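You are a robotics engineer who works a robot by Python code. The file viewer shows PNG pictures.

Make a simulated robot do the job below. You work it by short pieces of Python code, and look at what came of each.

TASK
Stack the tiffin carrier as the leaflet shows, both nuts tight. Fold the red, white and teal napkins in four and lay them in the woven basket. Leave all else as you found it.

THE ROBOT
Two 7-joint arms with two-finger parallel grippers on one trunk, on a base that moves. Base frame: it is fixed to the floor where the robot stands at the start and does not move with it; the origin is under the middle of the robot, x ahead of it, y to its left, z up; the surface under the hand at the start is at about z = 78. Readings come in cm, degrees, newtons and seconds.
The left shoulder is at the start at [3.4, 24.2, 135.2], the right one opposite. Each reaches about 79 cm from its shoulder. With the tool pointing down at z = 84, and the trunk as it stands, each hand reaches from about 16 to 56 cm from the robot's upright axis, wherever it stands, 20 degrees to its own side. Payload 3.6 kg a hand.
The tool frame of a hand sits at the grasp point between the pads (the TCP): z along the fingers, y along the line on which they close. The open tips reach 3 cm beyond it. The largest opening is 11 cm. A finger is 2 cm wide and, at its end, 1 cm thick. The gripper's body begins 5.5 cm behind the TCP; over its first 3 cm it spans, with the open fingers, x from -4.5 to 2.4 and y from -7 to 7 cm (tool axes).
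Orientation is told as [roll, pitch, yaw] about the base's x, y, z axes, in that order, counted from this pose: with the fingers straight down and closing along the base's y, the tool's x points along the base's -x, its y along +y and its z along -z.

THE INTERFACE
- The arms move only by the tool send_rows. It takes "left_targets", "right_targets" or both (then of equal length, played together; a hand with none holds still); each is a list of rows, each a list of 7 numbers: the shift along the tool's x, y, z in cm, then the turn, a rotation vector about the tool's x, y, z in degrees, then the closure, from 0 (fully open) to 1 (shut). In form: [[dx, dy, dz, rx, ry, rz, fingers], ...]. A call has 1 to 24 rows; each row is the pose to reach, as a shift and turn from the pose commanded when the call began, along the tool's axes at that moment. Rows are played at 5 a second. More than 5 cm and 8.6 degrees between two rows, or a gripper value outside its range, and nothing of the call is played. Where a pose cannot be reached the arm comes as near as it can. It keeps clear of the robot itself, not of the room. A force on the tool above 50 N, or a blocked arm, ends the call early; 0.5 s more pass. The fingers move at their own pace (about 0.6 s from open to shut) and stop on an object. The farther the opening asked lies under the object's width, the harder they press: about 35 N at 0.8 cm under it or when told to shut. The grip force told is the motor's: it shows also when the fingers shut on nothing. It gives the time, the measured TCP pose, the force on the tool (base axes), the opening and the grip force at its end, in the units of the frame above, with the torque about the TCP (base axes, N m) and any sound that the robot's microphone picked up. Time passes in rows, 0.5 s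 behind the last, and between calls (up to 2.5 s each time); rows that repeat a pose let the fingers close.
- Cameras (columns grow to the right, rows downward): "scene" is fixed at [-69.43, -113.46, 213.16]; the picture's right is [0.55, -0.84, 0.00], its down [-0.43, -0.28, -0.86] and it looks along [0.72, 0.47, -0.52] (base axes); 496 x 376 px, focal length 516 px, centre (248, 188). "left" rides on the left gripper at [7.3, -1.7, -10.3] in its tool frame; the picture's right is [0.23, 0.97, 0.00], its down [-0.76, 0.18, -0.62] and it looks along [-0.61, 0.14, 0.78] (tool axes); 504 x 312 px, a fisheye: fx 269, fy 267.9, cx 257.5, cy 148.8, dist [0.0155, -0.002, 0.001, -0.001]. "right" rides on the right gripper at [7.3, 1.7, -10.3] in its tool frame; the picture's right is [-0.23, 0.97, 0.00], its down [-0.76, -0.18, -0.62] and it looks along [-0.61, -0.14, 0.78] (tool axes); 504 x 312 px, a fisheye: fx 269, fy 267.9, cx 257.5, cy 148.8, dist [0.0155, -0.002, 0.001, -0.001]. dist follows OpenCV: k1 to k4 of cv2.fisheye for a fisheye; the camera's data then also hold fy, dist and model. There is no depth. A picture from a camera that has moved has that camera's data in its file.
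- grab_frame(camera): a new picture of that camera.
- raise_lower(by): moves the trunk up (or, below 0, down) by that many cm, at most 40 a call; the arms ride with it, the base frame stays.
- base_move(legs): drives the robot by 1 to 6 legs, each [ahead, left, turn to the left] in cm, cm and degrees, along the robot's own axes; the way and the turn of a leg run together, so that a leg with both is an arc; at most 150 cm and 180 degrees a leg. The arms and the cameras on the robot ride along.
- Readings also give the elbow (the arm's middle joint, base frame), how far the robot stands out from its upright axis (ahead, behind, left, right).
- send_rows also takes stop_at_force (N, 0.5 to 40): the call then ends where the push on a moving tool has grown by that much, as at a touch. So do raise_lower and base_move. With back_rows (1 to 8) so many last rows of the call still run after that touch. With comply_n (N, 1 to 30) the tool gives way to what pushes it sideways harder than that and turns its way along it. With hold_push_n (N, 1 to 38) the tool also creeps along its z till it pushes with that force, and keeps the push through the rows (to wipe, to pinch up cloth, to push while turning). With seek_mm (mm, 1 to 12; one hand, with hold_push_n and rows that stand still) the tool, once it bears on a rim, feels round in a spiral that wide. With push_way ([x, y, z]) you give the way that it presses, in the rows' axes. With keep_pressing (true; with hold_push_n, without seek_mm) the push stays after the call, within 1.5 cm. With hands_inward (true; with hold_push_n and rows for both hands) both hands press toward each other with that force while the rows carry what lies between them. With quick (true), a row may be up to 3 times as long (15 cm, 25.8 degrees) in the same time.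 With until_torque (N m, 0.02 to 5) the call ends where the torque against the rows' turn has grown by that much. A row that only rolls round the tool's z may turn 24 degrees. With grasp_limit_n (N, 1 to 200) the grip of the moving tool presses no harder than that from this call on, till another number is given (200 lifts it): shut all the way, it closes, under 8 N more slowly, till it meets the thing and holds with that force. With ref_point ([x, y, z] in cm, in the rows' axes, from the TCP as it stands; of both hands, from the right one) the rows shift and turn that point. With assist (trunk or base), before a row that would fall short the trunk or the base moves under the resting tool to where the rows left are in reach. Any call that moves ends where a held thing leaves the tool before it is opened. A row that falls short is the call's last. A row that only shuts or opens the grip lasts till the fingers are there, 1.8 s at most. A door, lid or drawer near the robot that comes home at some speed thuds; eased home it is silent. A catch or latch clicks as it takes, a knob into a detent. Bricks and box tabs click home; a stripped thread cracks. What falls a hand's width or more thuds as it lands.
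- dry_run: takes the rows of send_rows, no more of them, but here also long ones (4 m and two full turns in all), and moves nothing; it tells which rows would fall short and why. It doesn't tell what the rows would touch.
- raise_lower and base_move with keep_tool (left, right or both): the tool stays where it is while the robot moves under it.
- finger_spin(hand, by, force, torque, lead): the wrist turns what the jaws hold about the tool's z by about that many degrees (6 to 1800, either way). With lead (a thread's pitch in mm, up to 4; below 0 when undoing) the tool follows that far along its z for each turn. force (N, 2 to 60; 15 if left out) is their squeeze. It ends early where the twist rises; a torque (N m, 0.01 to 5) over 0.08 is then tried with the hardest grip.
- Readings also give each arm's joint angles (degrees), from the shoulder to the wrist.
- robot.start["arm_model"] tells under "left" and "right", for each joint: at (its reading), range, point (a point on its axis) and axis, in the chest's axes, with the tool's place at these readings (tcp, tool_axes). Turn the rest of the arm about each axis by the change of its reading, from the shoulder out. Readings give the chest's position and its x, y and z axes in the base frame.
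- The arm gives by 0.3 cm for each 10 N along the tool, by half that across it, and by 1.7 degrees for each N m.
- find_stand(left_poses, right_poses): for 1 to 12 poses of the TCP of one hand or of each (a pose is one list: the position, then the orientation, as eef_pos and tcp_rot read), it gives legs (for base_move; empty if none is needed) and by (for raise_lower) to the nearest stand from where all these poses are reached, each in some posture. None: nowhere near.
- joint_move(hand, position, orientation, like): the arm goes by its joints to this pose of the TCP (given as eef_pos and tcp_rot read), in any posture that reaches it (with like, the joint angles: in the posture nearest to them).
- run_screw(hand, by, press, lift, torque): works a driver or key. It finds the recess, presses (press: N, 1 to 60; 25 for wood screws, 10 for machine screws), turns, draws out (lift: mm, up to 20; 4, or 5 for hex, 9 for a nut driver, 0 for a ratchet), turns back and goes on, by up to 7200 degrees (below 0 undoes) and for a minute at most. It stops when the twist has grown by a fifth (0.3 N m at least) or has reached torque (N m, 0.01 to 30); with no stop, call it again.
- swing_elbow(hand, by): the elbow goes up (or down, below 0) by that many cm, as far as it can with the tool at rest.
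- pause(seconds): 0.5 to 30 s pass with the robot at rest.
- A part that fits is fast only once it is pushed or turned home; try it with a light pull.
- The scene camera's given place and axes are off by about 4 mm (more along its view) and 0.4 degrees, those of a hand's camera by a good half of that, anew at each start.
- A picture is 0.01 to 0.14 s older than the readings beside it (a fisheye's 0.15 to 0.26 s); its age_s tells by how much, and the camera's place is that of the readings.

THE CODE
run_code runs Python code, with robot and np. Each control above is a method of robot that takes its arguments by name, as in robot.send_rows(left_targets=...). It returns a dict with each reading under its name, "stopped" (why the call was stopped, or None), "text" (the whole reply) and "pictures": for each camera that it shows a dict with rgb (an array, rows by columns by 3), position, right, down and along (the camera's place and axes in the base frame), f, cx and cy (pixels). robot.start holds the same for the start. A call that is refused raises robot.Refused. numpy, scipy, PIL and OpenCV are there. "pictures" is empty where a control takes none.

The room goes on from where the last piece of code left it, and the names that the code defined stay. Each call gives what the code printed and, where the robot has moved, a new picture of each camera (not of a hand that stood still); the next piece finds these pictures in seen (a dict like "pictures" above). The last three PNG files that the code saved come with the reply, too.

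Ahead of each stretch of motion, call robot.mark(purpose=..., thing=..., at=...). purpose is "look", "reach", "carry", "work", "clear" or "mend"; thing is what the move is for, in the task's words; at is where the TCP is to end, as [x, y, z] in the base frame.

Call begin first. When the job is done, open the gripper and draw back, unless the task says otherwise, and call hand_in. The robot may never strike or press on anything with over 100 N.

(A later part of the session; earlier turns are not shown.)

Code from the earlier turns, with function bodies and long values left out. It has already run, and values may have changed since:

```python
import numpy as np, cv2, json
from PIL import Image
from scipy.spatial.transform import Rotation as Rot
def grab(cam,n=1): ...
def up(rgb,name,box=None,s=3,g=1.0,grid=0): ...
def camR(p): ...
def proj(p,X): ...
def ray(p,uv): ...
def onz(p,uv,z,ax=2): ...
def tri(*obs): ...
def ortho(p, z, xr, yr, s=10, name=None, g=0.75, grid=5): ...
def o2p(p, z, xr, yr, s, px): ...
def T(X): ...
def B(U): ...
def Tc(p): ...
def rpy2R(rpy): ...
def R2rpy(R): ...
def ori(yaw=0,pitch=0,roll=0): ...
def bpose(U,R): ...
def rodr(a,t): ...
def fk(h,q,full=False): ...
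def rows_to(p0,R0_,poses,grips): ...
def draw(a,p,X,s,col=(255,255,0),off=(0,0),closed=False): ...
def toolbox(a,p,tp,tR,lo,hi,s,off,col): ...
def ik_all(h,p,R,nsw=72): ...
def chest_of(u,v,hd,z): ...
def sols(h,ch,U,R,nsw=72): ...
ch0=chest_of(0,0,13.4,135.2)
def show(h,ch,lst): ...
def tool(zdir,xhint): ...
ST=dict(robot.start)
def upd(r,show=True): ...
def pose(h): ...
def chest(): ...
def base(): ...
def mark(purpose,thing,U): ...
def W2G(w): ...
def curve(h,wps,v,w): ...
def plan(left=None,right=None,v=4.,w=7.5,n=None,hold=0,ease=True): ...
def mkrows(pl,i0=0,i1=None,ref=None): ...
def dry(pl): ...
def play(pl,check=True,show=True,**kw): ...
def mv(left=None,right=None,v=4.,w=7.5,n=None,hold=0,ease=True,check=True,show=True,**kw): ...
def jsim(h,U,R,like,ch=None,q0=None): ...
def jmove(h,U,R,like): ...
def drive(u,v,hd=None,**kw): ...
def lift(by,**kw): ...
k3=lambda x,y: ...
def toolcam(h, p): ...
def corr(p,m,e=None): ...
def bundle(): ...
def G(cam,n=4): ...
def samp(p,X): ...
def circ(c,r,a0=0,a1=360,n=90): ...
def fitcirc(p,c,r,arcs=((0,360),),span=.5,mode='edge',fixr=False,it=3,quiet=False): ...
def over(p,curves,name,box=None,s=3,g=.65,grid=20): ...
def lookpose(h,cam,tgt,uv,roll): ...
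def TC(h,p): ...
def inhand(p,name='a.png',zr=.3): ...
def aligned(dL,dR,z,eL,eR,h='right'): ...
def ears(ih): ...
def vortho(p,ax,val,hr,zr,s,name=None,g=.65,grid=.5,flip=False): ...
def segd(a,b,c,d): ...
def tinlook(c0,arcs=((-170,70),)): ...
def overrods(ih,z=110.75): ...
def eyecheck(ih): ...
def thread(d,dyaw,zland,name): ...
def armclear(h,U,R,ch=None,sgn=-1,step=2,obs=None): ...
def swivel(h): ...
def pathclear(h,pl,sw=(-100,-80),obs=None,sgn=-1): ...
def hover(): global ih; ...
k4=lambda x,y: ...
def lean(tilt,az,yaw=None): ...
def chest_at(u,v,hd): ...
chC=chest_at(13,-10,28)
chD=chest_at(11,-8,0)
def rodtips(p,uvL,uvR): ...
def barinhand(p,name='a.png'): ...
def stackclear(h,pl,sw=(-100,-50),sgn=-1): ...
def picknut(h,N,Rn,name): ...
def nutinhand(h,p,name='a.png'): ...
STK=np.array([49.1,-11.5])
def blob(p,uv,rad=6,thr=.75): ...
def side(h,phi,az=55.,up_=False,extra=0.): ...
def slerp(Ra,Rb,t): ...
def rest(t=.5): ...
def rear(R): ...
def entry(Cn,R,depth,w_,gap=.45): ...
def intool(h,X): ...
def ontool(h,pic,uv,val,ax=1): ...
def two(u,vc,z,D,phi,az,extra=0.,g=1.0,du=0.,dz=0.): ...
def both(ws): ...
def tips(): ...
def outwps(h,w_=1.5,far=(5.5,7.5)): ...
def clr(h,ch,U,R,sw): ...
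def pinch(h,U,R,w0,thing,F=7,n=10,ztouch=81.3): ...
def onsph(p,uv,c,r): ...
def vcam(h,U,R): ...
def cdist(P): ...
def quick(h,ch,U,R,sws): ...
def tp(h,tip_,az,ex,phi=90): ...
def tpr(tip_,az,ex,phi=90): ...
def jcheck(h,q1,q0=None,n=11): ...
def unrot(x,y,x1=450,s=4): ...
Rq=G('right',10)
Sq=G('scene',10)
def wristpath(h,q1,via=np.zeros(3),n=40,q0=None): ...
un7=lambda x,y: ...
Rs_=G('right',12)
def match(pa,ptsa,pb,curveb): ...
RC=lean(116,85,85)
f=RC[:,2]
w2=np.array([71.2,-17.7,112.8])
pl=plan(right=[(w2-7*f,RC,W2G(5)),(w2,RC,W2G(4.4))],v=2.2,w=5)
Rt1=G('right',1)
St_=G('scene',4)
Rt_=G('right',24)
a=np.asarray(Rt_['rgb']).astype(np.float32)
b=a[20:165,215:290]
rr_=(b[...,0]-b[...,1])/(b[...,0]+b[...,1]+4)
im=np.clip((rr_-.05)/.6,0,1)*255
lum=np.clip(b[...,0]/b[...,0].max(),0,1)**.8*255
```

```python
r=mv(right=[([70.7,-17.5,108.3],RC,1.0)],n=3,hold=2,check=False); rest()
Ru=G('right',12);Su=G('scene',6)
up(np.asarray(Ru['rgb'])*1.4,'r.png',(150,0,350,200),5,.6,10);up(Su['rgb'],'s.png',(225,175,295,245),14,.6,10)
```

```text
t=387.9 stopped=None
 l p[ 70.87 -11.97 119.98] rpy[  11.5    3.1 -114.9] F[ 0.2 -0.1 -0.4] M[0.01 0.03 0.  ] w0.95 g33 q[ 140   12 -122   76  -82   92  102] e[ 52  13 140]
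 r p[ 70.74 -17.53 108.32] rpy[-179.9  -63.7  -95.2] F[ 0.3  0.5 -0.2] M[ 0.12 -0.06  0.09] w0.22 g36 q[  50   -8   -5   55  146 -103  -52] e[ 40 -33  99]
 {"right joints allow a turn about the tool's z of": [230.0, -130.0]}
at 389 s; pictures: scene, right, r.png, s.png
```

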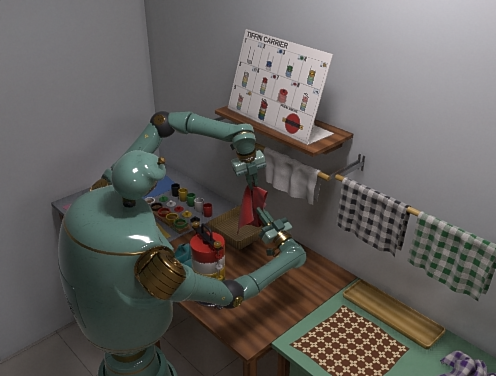

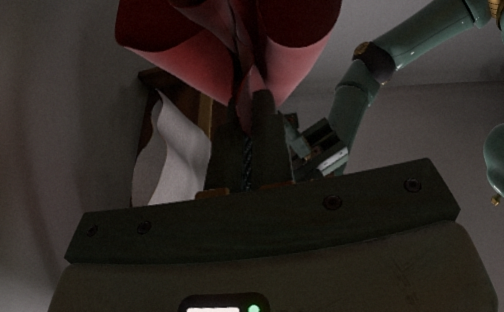

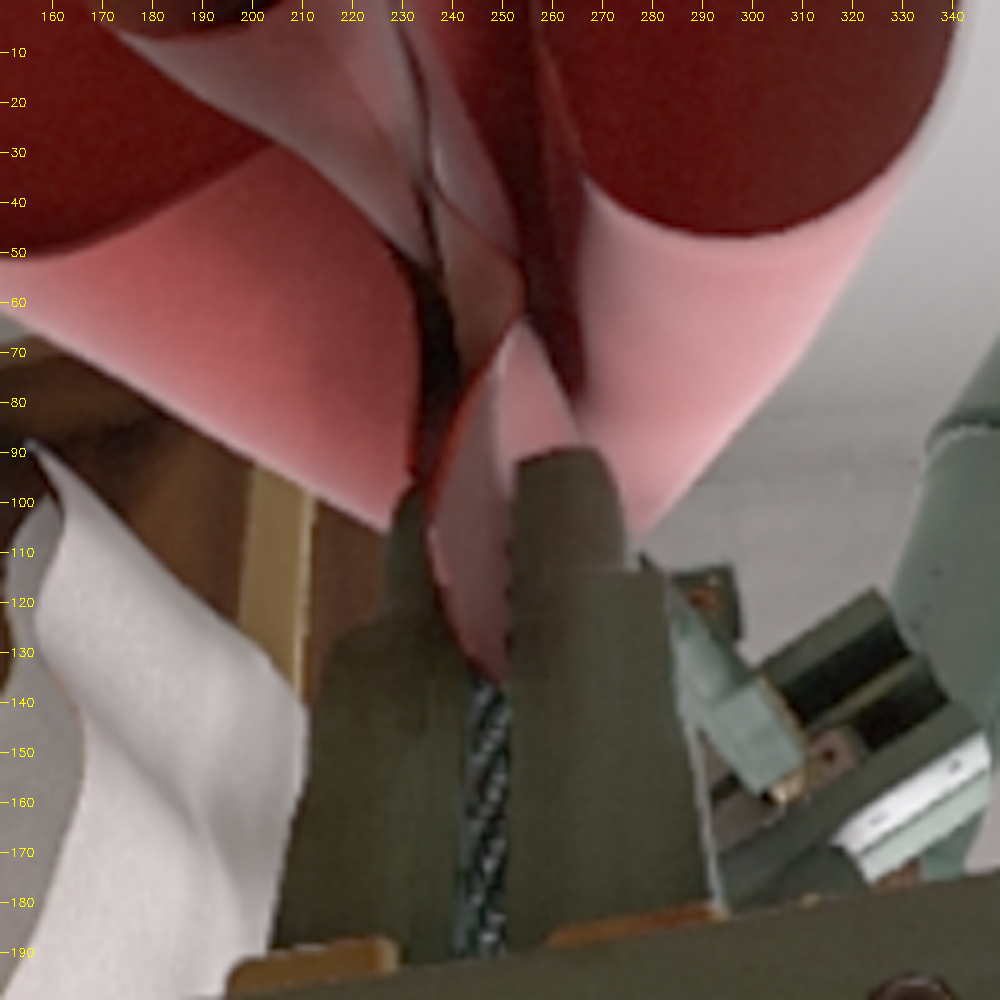

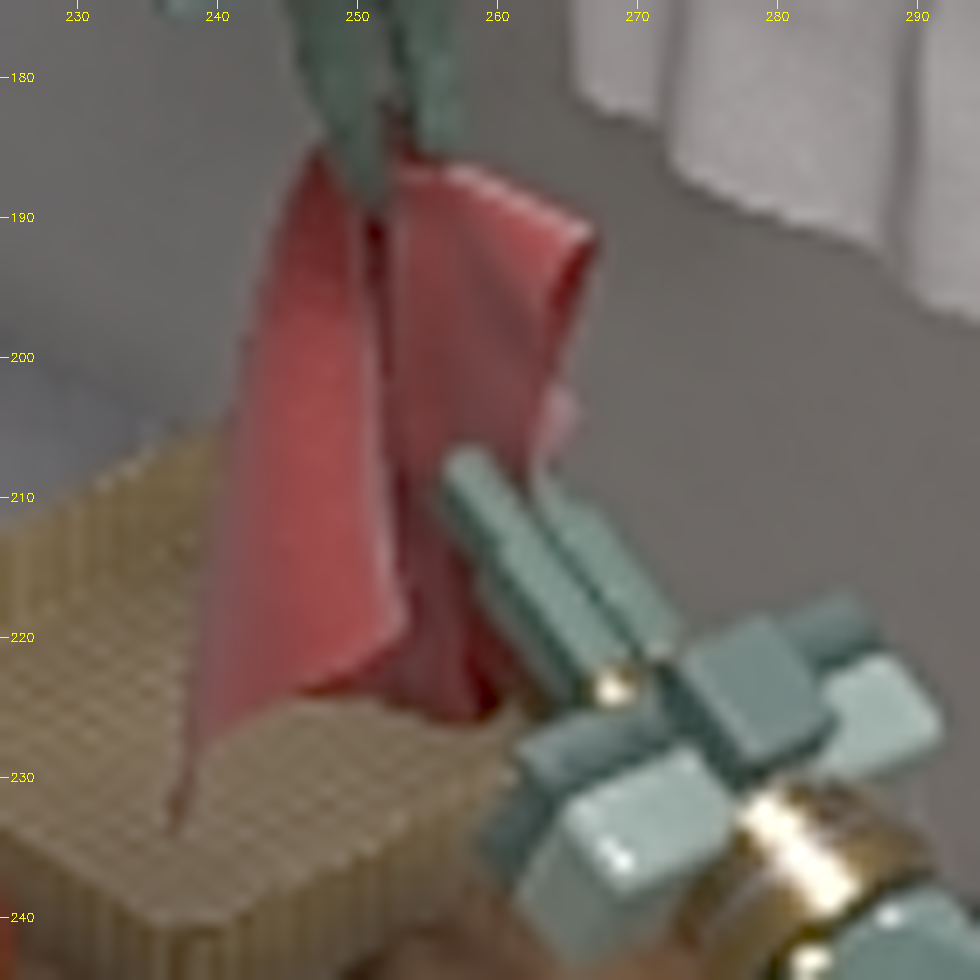

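```python
def sheet(ph,yaw=0):
    """s (into the sheet, ph below level), t (fold to open side), n (upper side)"""
    Rz=rodr(np.array([0,0,1.]),np.radians(yaw)); a=np.radians(ph)
    s=Rz@[np.cos(a),0,-np.sin(a)]; t=Rz@[0,-1.,0]; return s,t,np.cross(t,s)
def griprot(h,ph,al,be,yaw=0):
    s,t,n=sheet(ph,yaw); i=t if h=='left' else -t; al,be=np.radians([al,be])
    d=i*np.cos(al)+s*np.sin(al); x=s*np.cos(al)-i*np.sin(al); z=d*np.cos(be)-n*np.sin(be)
    return np.c_[x,np.cross(z,x),z]
def hold2(O,ph,gl,gr,yaw=0,phh=None,g=(1.,1.)):
    """O: the hem's end at the fold; gl, gr: (s, t, alpha, beta) of the fingertips; phh: the hands' own tilt"""
    s,t,n=sheet(ph,yaw); o={}
    for h,(a,b,al,be),gg in zip(('left','right'),(gl,gr),g):
        R=griprot(h,ph if phh is None else phh,al,be,yaw); o[h]=(np.asarray(O,float)+a*s+b*t-3*R[:,2],R,gg)
    return o
tl_=tips(); print(tl_,np.linalg.norm(tl_['left']-tl_['right']))
W1=hold2([65,-15,113],75,(6.75,1.0,15,5),(2.9,8.1,60,10))
for h in W1: print(h,W1[h][0].round(1),W1[h][1].round(2).tolist(),np.degrees(Rot.from_matrix(pose(h)[1].T@W1[h][1]).magnitude()).round())
ch=chest(); show('left',ch,[('W1',)+W1['left'][:2]]); show('right',ch,[('W1',)+W1['right'][:2]])
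def pairpath(W,k=8):
    """both hands to W with the line between the fingertips turning, not shrinking"""
    P0_={h:pose(h) for h in W}; t0={h:P0_[h][0]+3*P0_[h][1][:,2] for h in W}; t1={h:W[h][0]+3*W[h][1][:,2] for h in W}
    m0,m1=(t0['left']+t0['right'])/2,(t1['left']+t1['right'])/2; d0,d1=t0['left']-t0['right'],t1['left']-t1['right']; l0,l1=np.linalg.norm(d0),np.linalg.norm(d1)
    ax=np.cross(d0,d1); an=np.arctan2(np.linalg.norm(ax),d0@d1); ax=ax/(np.linalg.norm(ax)+1e-9); ws=[]
    for f in np.linspace(0,1,k+1)[1:]:
        d=rodr(ax,an*f)@d0/l0*(l0+(l1-l0)*f); m=m0+(m1-m0)*f; o={}
        for h,sg in(('left',1),('right',-1)):
            R=slerp(P0_[h][1],W[h][1],f); o[h]=(m+sg*d/2-3*R[:,2],R,W[h][2])
        ws.append(o)
    return ws
ws=pairpath(W1); pl=plan(**both(ws),v=3,w=6); print(len(pl['left']),dry(pl))
stackclear('right',pl,(-80,-10),0); stackclear('left',pl,(70,130),0); print(swivel('left'),swivel('right'))
```

```text
{'left': array([ 71.48, -12.08, 117.04]), 'right': array([ 70.98, -14.86, 109.65])} 7.911415802497047
left [ 66.8 -13.1 107.3] [[0.25, 0.97, -0.02], [0.26, -0.08, -0.96], [-0.93, 0.24, -0.27]] 75.0
right [ 65.6 -24.6 112.8] [[0.13, -0.99, 0.05], [-0.87, -0.09, 0.49], [-0.48, -0.11, -0.87]] 87.0
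W1        | n35 m 39 q[ 41  18 -18 105 109 -86 -29] e[48 19 96] | n33 m 39 q[  41   18  -18  105 -121   86  101] e[48 19 96]
W1        | n19 m 30 q[  81   18  -44   84  134 -130   -2] e[ 44 -47 113] | n23 m 52 q[110  29 -91  84 -85  88  98] e[ 41 -51 126]
16 every row is in reach
  arm/wrist/body: 10.9/19.4/11.8 11.9/20.2/12.4 12.9/20.9/13.0 13.6/21.5/13.7 14.2/22.0/14.2 14.7/22.5/14.4 15.0/22.9/14.6 15.1/23.3/14.9 15.0/23.7/15.0 14.8/24.0/15.1 14.4/24.2/15.2 13.9/24.4/15.2 15.7/24.5/15.2 15.0/24.5/15.1 16.5/24.4/14.9 16.2/24.3/14.8
  arm/wrist/body: 17.4/26.7/18.1 18.1/26.1/17.6 18.8/25.6/17.1 19.4/24.9/16.5 20.0/24.2/15.9 20.5/23.5/15.3 21.0/22.7/14.6 21.4/21.8/13.9 21.2/21.0/13.2 20.6/20.2/12.6 19.8/19.1/11.9 18.9/17.9/11.0 18.0/16.7/9.8 17.1/15.6/8.7 16.2/14.6/7.6 15.8/14.2/7.2
134.0 2.0000000000000027
at 389 s; pictures: scene
```

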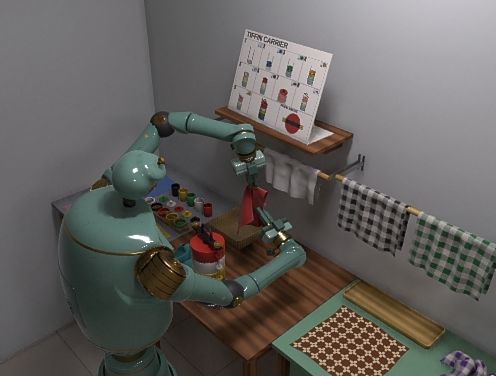

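```python
stackclear('right',pl,(-30,20),0)
mark('mend','red napkin',W1['right'][0])
r=play(pl,check=False); rest(1.0)
Rv=G('right',6);Sv=G('scene',6);Lv=G('left',6)
up(Rv['rgb'],'r.png',None,2,.5,0);up(Lv['rgb'],'l.png',None,2,.5,0);up(Sv['rgb'],'s.png',(205,175,315,285),9,.6,10); print(tips(),swivel('left'),swivel('right'))
```

```text
arm/wrist/body: 6.2/19.4/11.8 6.8/20.2/12.4 7.2/20.9/13.0 7.6/21.5/13.7 7.7/22.0/14.2 7.8/22.5/14.4 7.7/22.9/14.6 7.4/23.3/14.9 9.8/23.7/15.0 12.2/24.0/15.1 11.8/24.2/15.2 13.9/24.4/15.2 15.7/24.5/15.2 15.0/24.5/15.1 16.5/24.4/14.9 16.2/24.3/14.8
t=393.1 stopped=None
 l p[ 66.83 -13.09 107.29] rpy[  40.8  -68.8 -133.5] F[ 2.6 -1.1  0.2] M[-0.01  0.11 -0.35] w0.71 g25 q[ 84  49 -85 105 -50  29  97] e[ 54  31 114]
 r p[ 65.61 -24.64 112.8 ] rpy[ -7.3 -28.9  98.8] F[ 0.3  0.1 -0.6] M[ 0.06  0.06 -0.02] w0.22 g35 q[  82   19  -45   84  134 -129   -3] e[ 44 -47 114]
 {"left joints allow a turn about the tool's z of": [280.0, -160.0], "right joints allow a turn about the tool's z of": [220.0, -190.0]}
{'left': array([ 66.79, -15.95, 106.47]), 'right': array([ 65.75, -23.06, 110.21])} 86.0 -52.0
at 394 s; pictures: scene, right, left, r.png, l.png, s.png
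```

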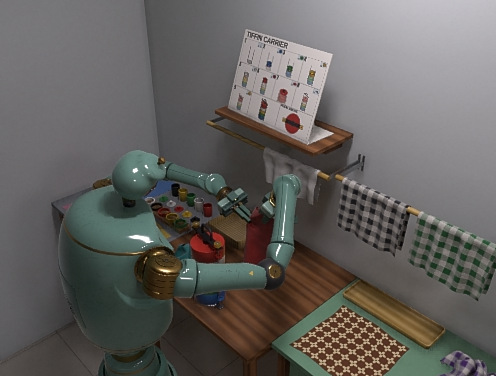

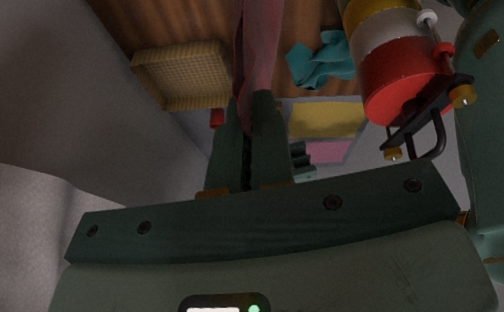

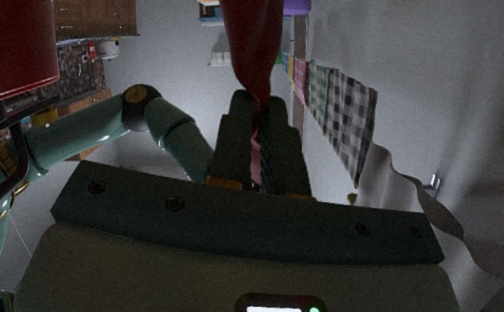

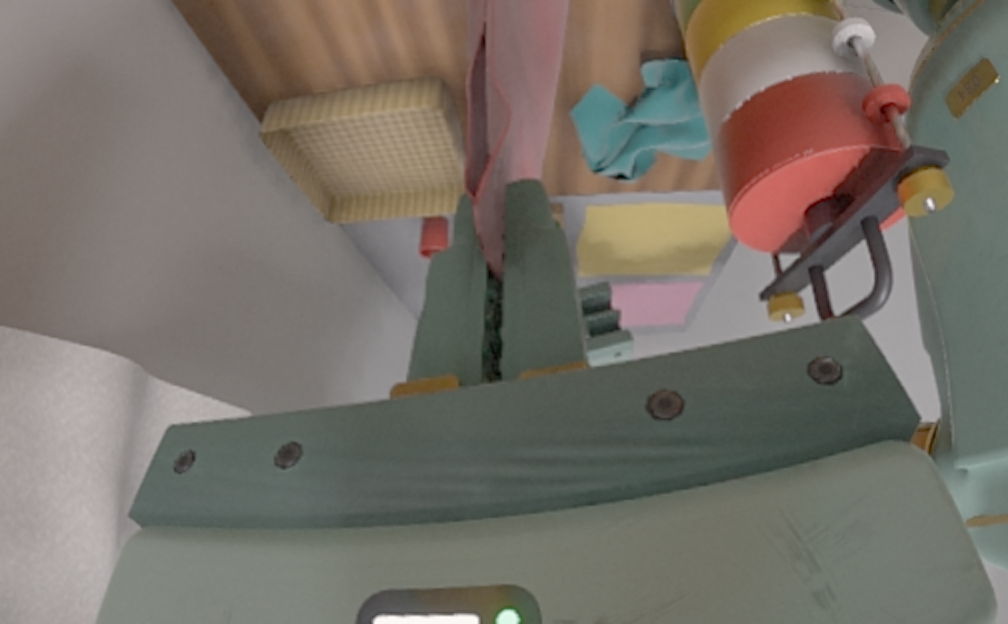

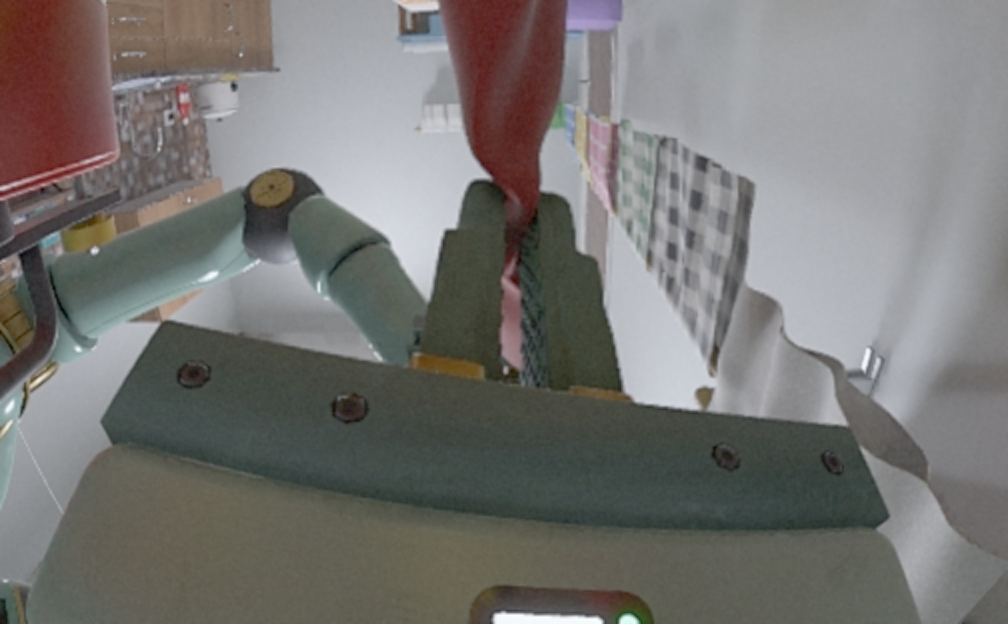

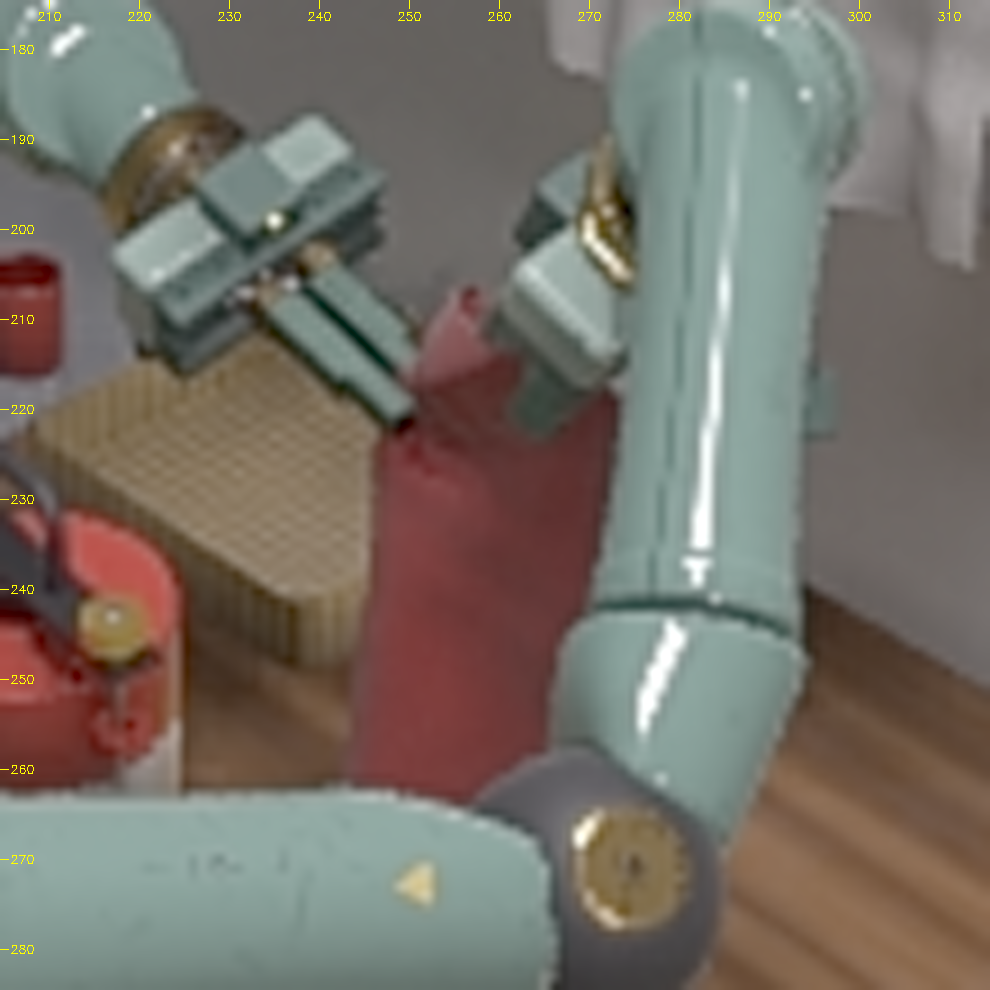

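```python
Rv=G('right',20);Sv=G('scene',12)
up(np.asarray(Rv['rgb'])*1.4,'r.png',(215,0,300,150),8,.6,5);up(Sv['rgb'],'s.png',(235,198,285,270),15,.5,5)
print(ST['left_grip_width'],ST['left_gripper_force'],ST['right_grip_width'])
```

```text
0.71 24.9 0.22
at 394 s; pictures: r.png, s.png
```

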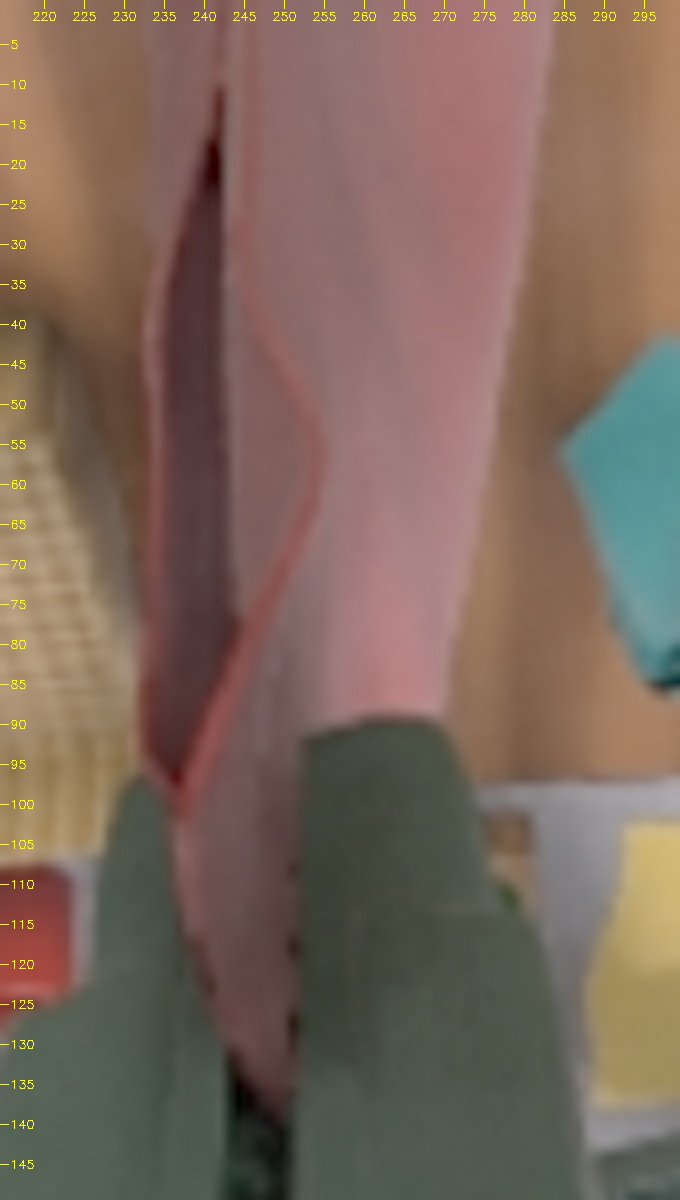

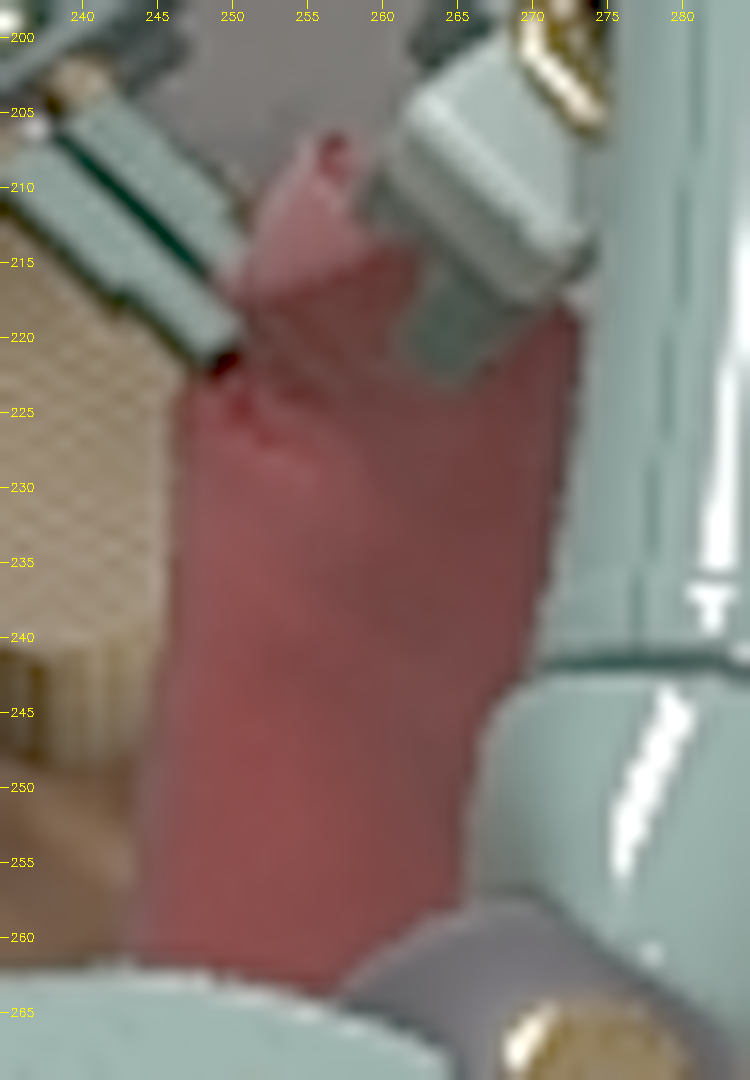

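```python
print('chests',[ (np.round(c[0],1),np.round(c[1][:,0],2)) for c in(ch0,chC,chD)])
def tipR(h,tip_,al,be,ph=15): R=griprot(h,ph,al,be); return np.array(tip_,float)-3*R[:,2],R
def search(RPs,LPs,top=8):
    res=[]
    for u in np.arange(14,22,1.):
      for v in np.arange(-26,3,2.):
        if np.hypot(u-STK[0],v-STK[1])<31.5 or np.hypot(u-41,v+40)<28.5 or np.hypot(u-41,v-20)<28.5: continue
        for hd in np.arange(-5,26,2.5):
            ch=chest_at(u,v,hd); r1=[quick('right',ch,U,R,(-60,-80,-100)) for U,R in RPs]; l1=[quick('left',ch,U,R,(90,)) for U,R in LPs]
            res.append((u,v,hd,max(x[0] for x in r1),min(x[1] for x in r1),max(x[0] for x in l1)))
    res=np.array(res); sc=np.minimum(np.minimum(60-res[:,3],60-res[:,5]),res[:,4]-2); print(res[np.argsort(-sc)[:top]].round(1))
for aR in(20,30,40):
    print('present grips, right alpha',aR)
    search([tipR('right',[87.5,8.3,89.5],aR+10,25),tipR('right',[80.3,8.3,80.5],aR,42,0)],[tipR('left',[88,15.3,85.8],55,38),tipR('left',[84,15.3,80.5],42,48,0)],3)
print('regripped'); search([tipR('right',[88,5,91],25,25),tipR('right',[78.8,5,80.5],15,42,0)],[tipR('left',[88,14.5,91],65,30),tipR('left',[79.5,14.5,80.5],60,50,0)],5)
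```

```text
chests [(array([  1.5,   0.3, 135.2]), array([0.97, 0.23, 0.04])), (array([ 17.7,  -7.6, 120.1]), array([ 0.88,  0.46, -0.14])), (array([ 16.2,  -8.1, 120.1]), array([ 0.99, -0.  , -0.14]))]
present grips, right alpha 20
[[18.  -6.  10.  58.   1.5 60.2]
 [19.  -2.  12.5 54.9  1.3 60. ]
 [19.  -2.  10.  55.9  1.  59. ]]
present grips, right alpha 30
[[18.  -6.  10.  56.1  2.2 60.2]
 [19.  -2.  12.5 52.8  1.7 60. ]
 [18.  -4.  10.  55.4  1.6 60. ]]
present grips, right alpha 40
[[18.  -6.  10.  54.9  1.9 60.2]
 [18.  -4.  10.  54.1  1.4 60. ]
 [18.  -6.   7.5 55.9  1.3 59.2]]
regripped
[[18.  -6.  15.  56.2  4.3 57.7]
 [18.  -6.  12.5 57.2  3.8 56.6]
 [17.  -6.  15.  57.1  3.6 58.6]
 [18.  -4.  15.  55.7  3.4 57.6]
 [18.  -4.  17.5 54.7  3.6 58.6]]
at 394 s; pictures: none, as the robot has not moved
```

```python
BODY=np.array([[x,y,z] for x in(-2.4,2.4) for y in(-7,0,7) for z in(-5.5,-11)]+[[-4.5,y,z] for y in(-1.5,1.5) for z in(-6,-11)]+[[9.5,y,z] for y in(-3,3) for z in(-8.5,-13)])
def lowz(pl): 
    for h,o in pl.items(): print(' ',h,'lowest body z',[round(float((U+BODY@R.T)[:,2].min()),1) for U,R,g in o])
vf=-15.5; u0=63.5
def Wr(u,z,ph,phh,bl,br,al=15,ar=58): return hold2([u,vf,z],ph,(6.75,1.0,al,bl),(2.9,8.05,ar,br),phh=phh)
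ws=[Wr(u0-1.3,108.5,77,66,17,18),Wr(u0-2,104.6,78,58,26,25),Wr(u0+1,101.3,78,52,31,28),Wr(u0+5.5,96.7,78,44,37,32),Wr(u0+10.3,91.8,76,36,42,35),Wr(u0+5.3,89.2,50,30,45,38,ar=56),Wr(u0+2.4,85.8,31,24,46,41,ar=55)]
pl=plan(**both(ws),v=1.6,w=4); print(len(pl['left']),dry(pl)); lowz(pl)
stackclear('right',pl,(-100,-30),0); stackclear('left',pl,(60,120),0)
```

```text
23 every row is in reach
  left lowest body z [99.5, 98.5, 97.6, 96.6, 95.7, 94.8, 94.0, 93.2, 92.5, 91.8, 91.1, 90.5, 89.8, 89.1, 88.4, 87.7, 87.0, 86.3, 85.9, 85.5, 85.1, 84.1, 83.7]
  right lowest body z [114.5, 113.2, 111.8, 110.3, 108.9, 107.3, 105.9, 104.7, 103.4, 102.2, 100.9, 99.7, 98.4, 97.1, 95.8, 94.5, 93.3, 92.4, 91.6, 90.7, 89.6, 88.3, 87.7]
  arm/wrist/body: 16.2/23.6/14.0 16.2/22.3/12.7 16.1/21.1/11.6 15.9/19.9/10.6 15.4/18.6/9.7 14.9/17.4/9.1 14.5/16.6/9.0 14.2/16.4/9.7 14.0/16.4/10.5 13.8/16.3/11.3 13.6/16.3/12.0 13.5/16.4/12.8 13.4/16.6/13.7 13.2/17.0/14.7 13.0/17.6/15.6 12.8/18.1/16.5 12.6/18.3/16.9 12.6/17.8/16.7 12.7/16.3/15.6 12.7/14.9/14.4 12.5/13.8/13.5 12.2/12.8/12.6 12.1/12.4/12.3
  arm/wrist/body: 15.3/13.9/6.8 14.9/13.5/6.0 14.6/13.3/5.0 14.5/13.3/4.3 14.5/13.1/4.1 14.4/12.9/4.2 14.4/12.8/4.4 14.7/13.1/5.1 15.2/14.0/6.3 15.6/14.9/7.6 15.8/15.7/8.7 15.8/16.4/9.7 15.8/17.2/10.8 15.6/18.0/11.9 15.3/18.9/13.1 14.5/20.0/14.4 13.2/21.0/15.8 11.9/21.7/16.8 11.1/21.8/17.2 12.6/20.2/16.1 13.4/18.2/14.6 13.4/16.4/13.6 13.3/15.7/13.1
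at 394 s; pictures: scene
```

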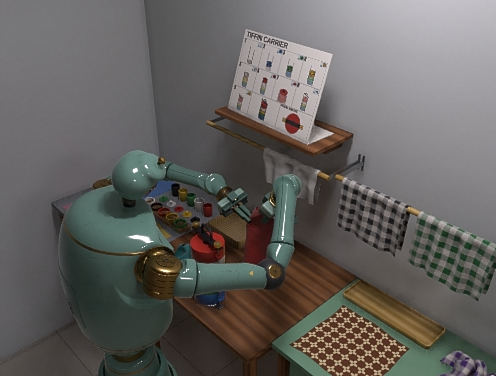

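```python
ws[0]=Wr(u0-1.8,108.5,77,66,17,18); ws[1]=Wr(u0-1.6,105,78,58,25,24)
pl=plan(**both(ws),v=1.6,w=4); print(len(pl['left']))
mark('work','red napkin',ws[-1]['right'][0])
r=play(pl); rest()
Rw_=G('right',6);Sw=G('scene',6);Lw=G('left',6)
up(Rw_['rgb'],'r.png',None,2,.5,0);up(Lw['rgb'],'l.png',None,2,.5,0);up(Sw['rgb'],'s.png',(205,205,315,315),9,.6,10); print(tips(),swivel('left'),swivel('right'))
```

```text
23
t=399.2 stopped=None
 l p[ 72.13 -14.56  84.55] rpy[  37.7  -22.9 -163.7] F[ 2.  -0.1  0. ] M[ 0.    0.2  -0.18] w0.67 g23 q[ 77  24 -95  64 -72  52  41] e[ 57  19 109]
 r p[ 67.48 -24.85  86.82] rpy[-29.  -13.4 122.6] F[0.4 0.1 0.4] M[-0.02  0.08  0.02] w0.22 g35 q[  42   12  -33   86   77 -100  -66] e[ 35 -41  96]
 {"left joints allow a turn about the tool's z of": [210.0, -140.0], "right joints allow a turn about the tool's z of": [240.0, -110.0]}
{'left': array([ 71.76, -16.6 ,  82.4 ]), 'right': array([ 68.38, -23.56,  84.27])} 94.0 -29.999999999999993
at 402 s; pictures: scene, right, left, r.png, l.png, s.png
```

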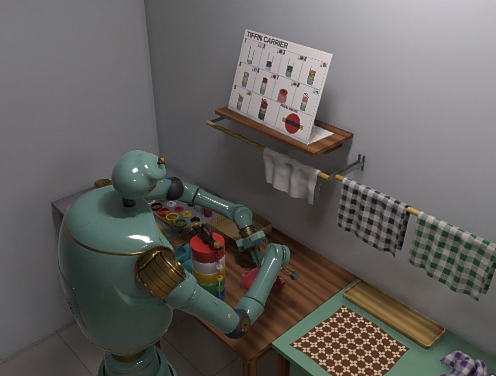

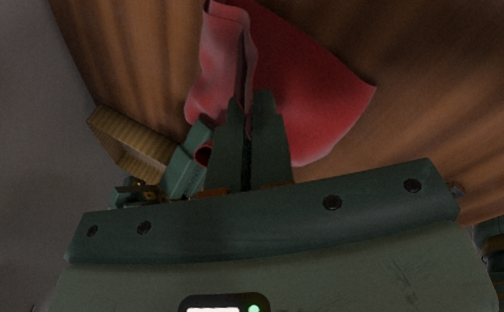

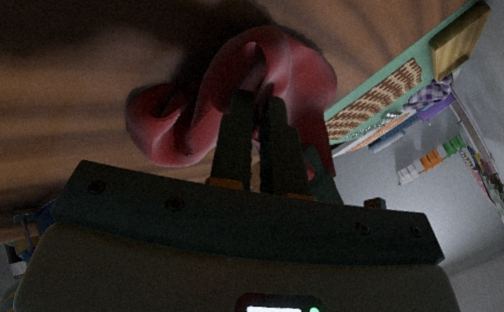

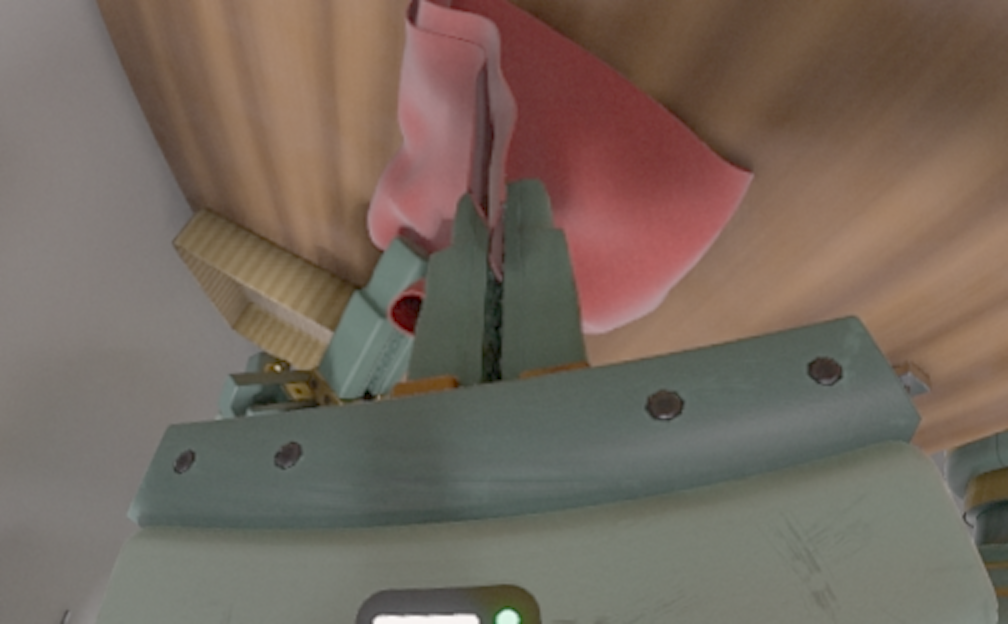

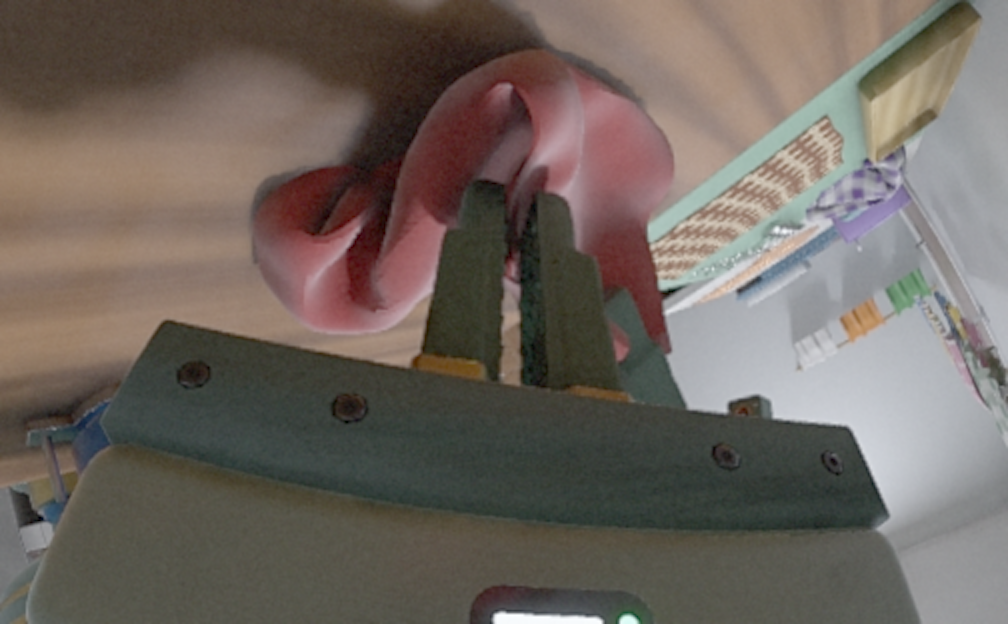

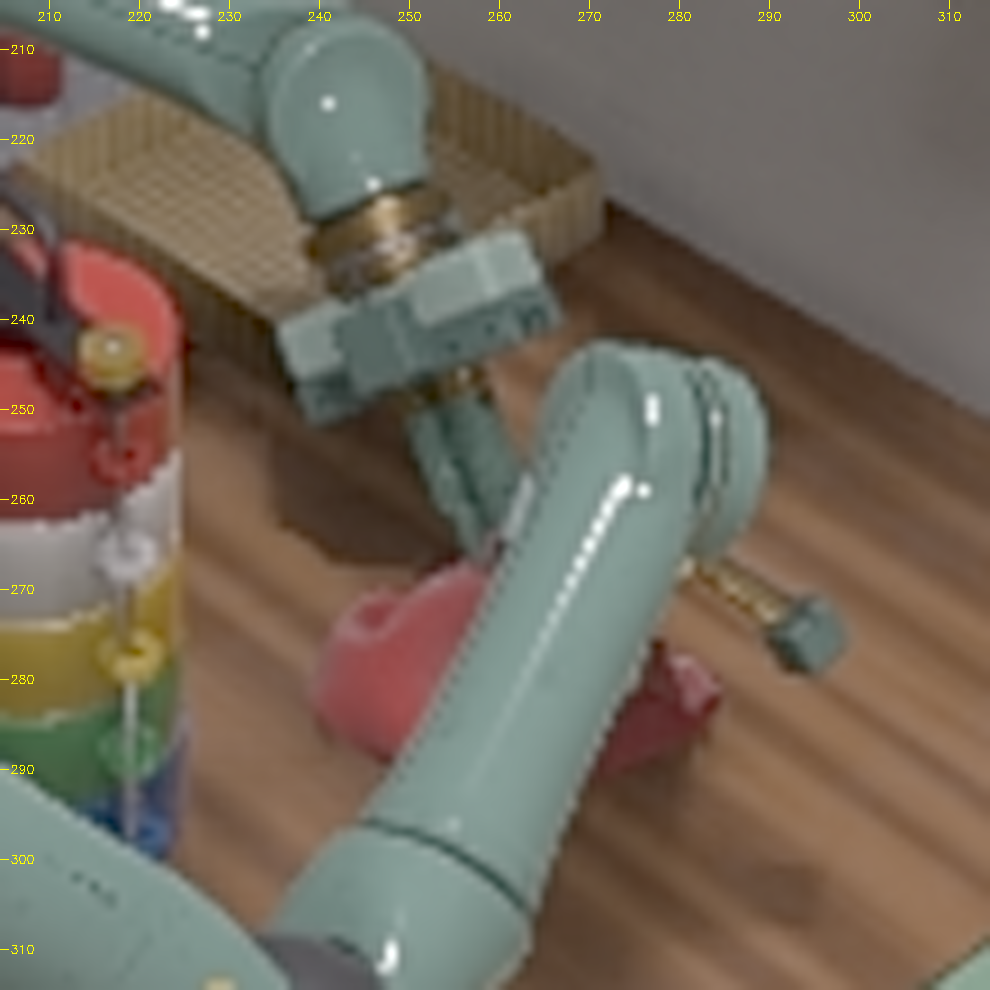

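```python
Lw=G('left',16); Rw_=G('right',10)
up(np.asarray(Lw['rgb'])*1.6,'l.png',(110,10,350,190),4.5,.6,10)
ortho(Rw_,78.5,(56,84),(-36,-6),30,'r.png',.5,2); ortho(Lw,78.8,(56,84),(-36,-6),30,'s.png',.45,2)
```

```text
at 407 s; pictures: l.png, r.png, s.png
```

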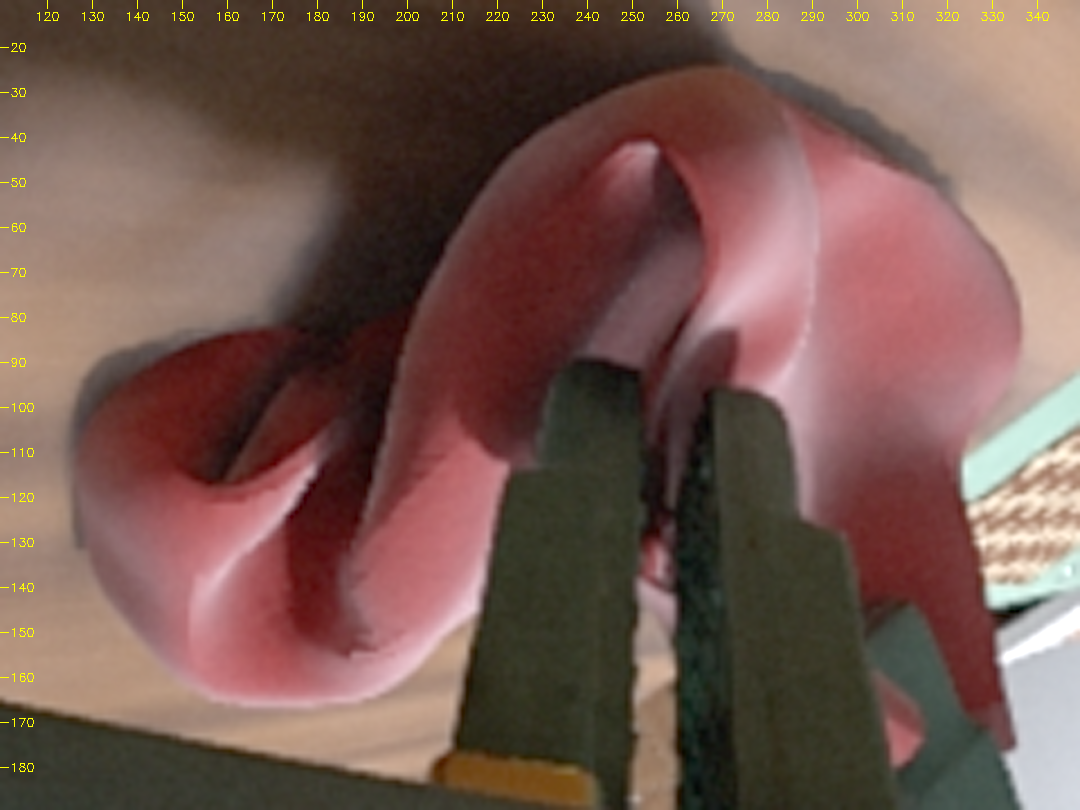

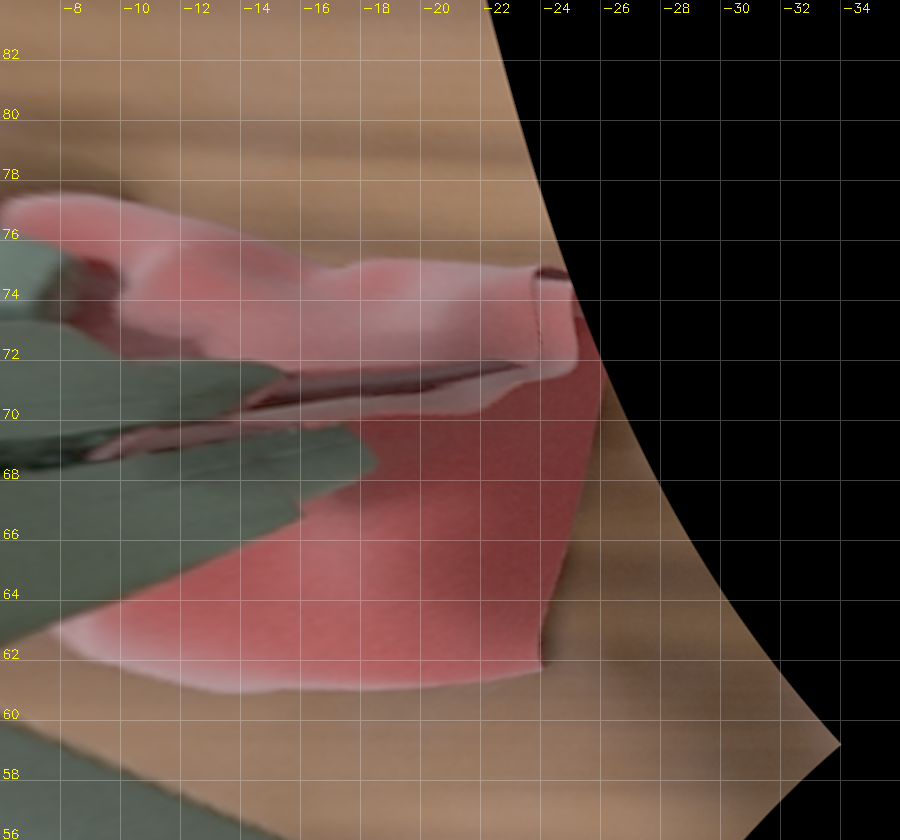

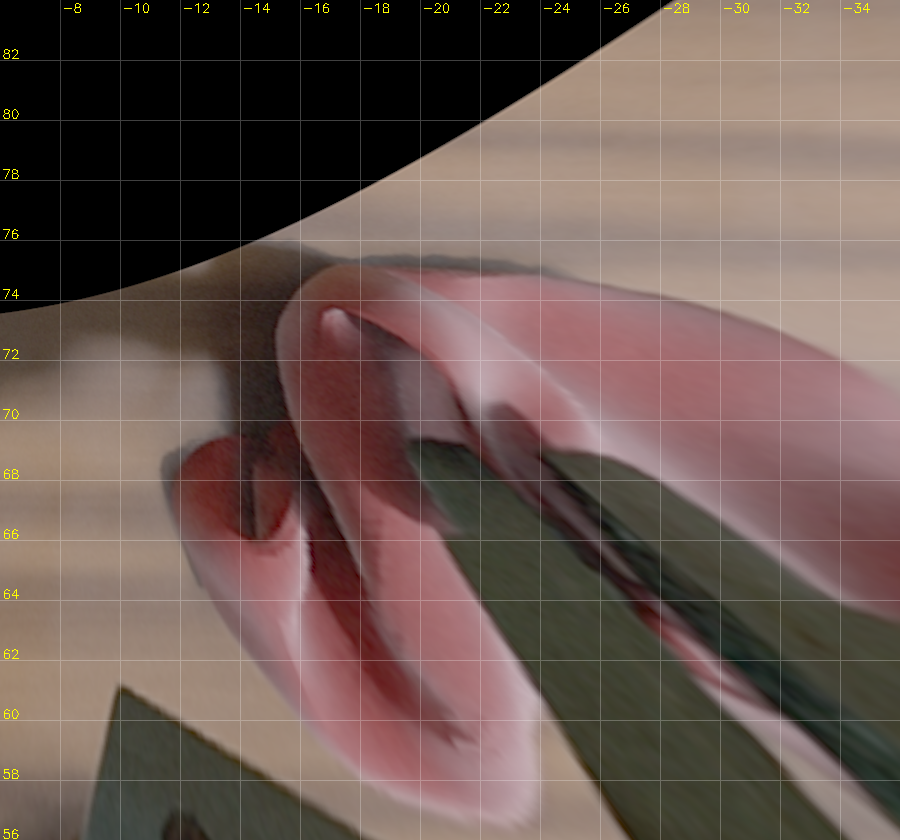

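```python
def W2(u,z,ph,phh,bl,br,vf=-17.5,k=1.,al=15,ar=58):
    a=np.radians(28.6+9*k); return hold2([u,vf,z],ph,(6.75,1.0,al,bl),(6.75-8.03*np.sin(a),1+8.03*np.cos(a),ar,br),phh=phh)
ws=[W2(67.5,90,55,32,42,36,-15.8,.2),W2(66.5,97,75,48,32,28,-16.3,.6),W2(63.5,104,82,66,20,18,-17.2),W2(61.5,107.5,86,76,14,12)]
ws2=[W2(62.5,105,90,80,12,10),W2(67,103.8,100,85,12,10),W2(72,101.3,112,85,14,12)]
pl=plan(**both(ws),v=2.2,w=5); print(len(pl['left']),dry(plan(**both(ws+ws2),v=2.2,w=5)))
pa=plan(**both(ws+ws2),v=3,w=7); lowz(pa); stackclear('right',pa,(-80,-10),0); stackclear('left',pa,(60,120),0)
```

```text
12 every row is in reach
  left lowest body z [84.3, 85.7, 86.9, 88.0, 89.3, 90.7, 92.1, 94.2, 94.0, 91.7, 90.9, 89.6, 89.0]
  right lowest body z [89.5, 92.6, 95.8, 98.9, 102.0, 105.0, 107.7, 110.3, 108.0, 107.1, 106.1, 104.7, 104.0]
  arm/wrist/body: 9.8/13.0/12.7 10.0/13.7/12.8 10.4/14.4/12.4 10.8/15.5/12.0 11.2/16.6/11.5 13.6/18.0/11.0 16.1/19.4/10.8 17.1/20.8/11.4 16.6/20.1/10.9 16.2/21.6/12.6 15.6/23.5/14.9 12.9/25.1/17.1 11.0/25.8/17.9
  arm/wrist/body: 13.6/16.4/13.1 14.1/17.1/12.7 14.8/16.8/11.4 15.2/16.1/9.7 15.2/15.1/8.2 15.0/14.0/6.5 14.3/12.7/4.8 12.9/11.1/2.6 12.2/10.4/1.9 12.9/11.1/3.1 15.0/13.8/6.2 15.9/16.2/8.8 16.0/17.1/9.8
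at 407 s; pictures: scene
```

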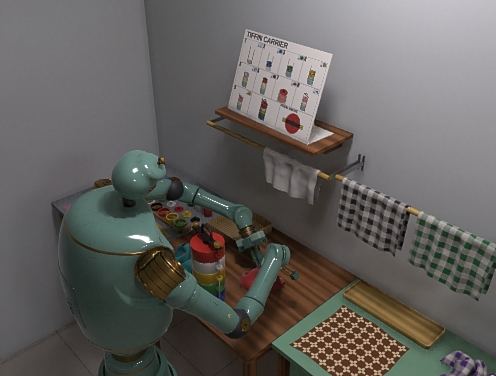

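```python
vf=-14.5
ws=[W2(67.5,90,55,32,42,36,-15.4,.2),W2(67,97,75,48,32,28,-15.2,.6),W2(64.8,104,82,64,22,18,vf),W2(63,107.5,84,72,18,12,vf)]
ws2=[W2(63.8,105,88,76,15,10,vf),W2(68.3,103.8,100,84,12,10,vf),W2(73.3,101.3,112,85,14,12,vf)]
pa=plan(**both(ws+ws2),v=3,w=7); stackclear('left',pa,(60,120),0); stackclear('right',pa,(-80,-10),0)
mark('mend','red napkin',ws2[-1]['right'][0])
r=mv(**both(ws),v=2.0,w=5,hold=2); Sx0=G('scene',1)
r=mv(**both(ws2),v=1.3,w=4); rest()
Rx=G('right',4);Sx=G('scene',4);Lx=G('left',4)
up(Rx['rgb'],'r.png',None,2,.5,0);up(Lx['rgb'],'l.png',None,2,.5,0)
Image.fromarray(np.hstack([up(p['rgb'],'s.png',(205,195,305,315),6,.6,0) for p in(Sx0,Sx)])).save('s.png'); print(tips(),swivel('left'),swivel('right'))
```

```text
arm/wrist/body: 13.7/16.4/13.2 14.4/17.3/12.9 15.1/17.3/11.9 15.7/17.0/10.7 16.2/16.6/9.5 16.6/16.1/8.4 16.5/15.5/7.1 15.9/14.6/5.5 15.6/14.0/4.9 16.0/14.4/5.7 17.3/16.7/8.3 17.9/18.9/10.7 17.9/19.8/11.7
  arm/wrist/body: 9.7/12.8/12.5 9.6/13.3/12.5 9.8/14.1/12.1 10.0/15.1/11.7 10.0/15.9/11.0 11.8/16.9/10.0 12.2/18.1/9.5 14.9/19.2/9.8 14.4/18.3/9.3 14.1/20.4/11.7 11.6/22.7/14.5 9.4/24.6/16.7 9.5/25.3/17.3
t=410.0 stopped=None
 l p[ 64.44 -12.76 101.69] rpy[  33.2  -66.6 -139.2] F[ 2.7 -0.8  0.4] M[ 0.    0.11 -0.36] w0.68 g24 q[ 79  45 -85  98 -49  46  78] e[ 54  29 112]
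 r p[ 63.08 -23.46 108.25] rpy[ -8.9 -30.3 101.3] F[ 0.4  0.3 -0.7] M[0.01 0.02 0.03] w0.22 g35 q[  72   20  -42   94  128 -127   -4] e[ 42 -47 108]
 {"left joints allow a turn about the tool's z of": [260.0, -150.0], "right joints allow a turn about the tool's z of": [230.0, -190.0]}
t=413.6 stopped=None
 l p[ 71.33 -12.6   95.86] rpy[   5.5  -74.3 -108.4] F[ 2.8 -0.7  0. ] M[-0.04  0.1  -0.35] w0.23 g9 q[ 72  35 -82  72 -43  60  68] e[ 55  25 108]
 r p[ 72.92 -23.46 102.1 ] rpy[  6.2 -31.7  92.8] F[ 0.3 -0.3 -0.2] M[0.08 0.03 0.02] w0.22 g35 q[  82    1  -43   40  122 -128  -28] e[ 47 -38 113]
 {"left joints allow a turn about the tool's z of": [250.0, -140.0], "right joints allow a turn about the tool's z of": [210.0, -150.0]}
{'left': array([ 70.71, -15.44,  95.05]), 'right': array([ 72.52, -21.94,  99.57])} 84.00000000000001 -42.00000000000001
at 414 s; pictures: scene, right, left, r.png, l.png, s.png
```

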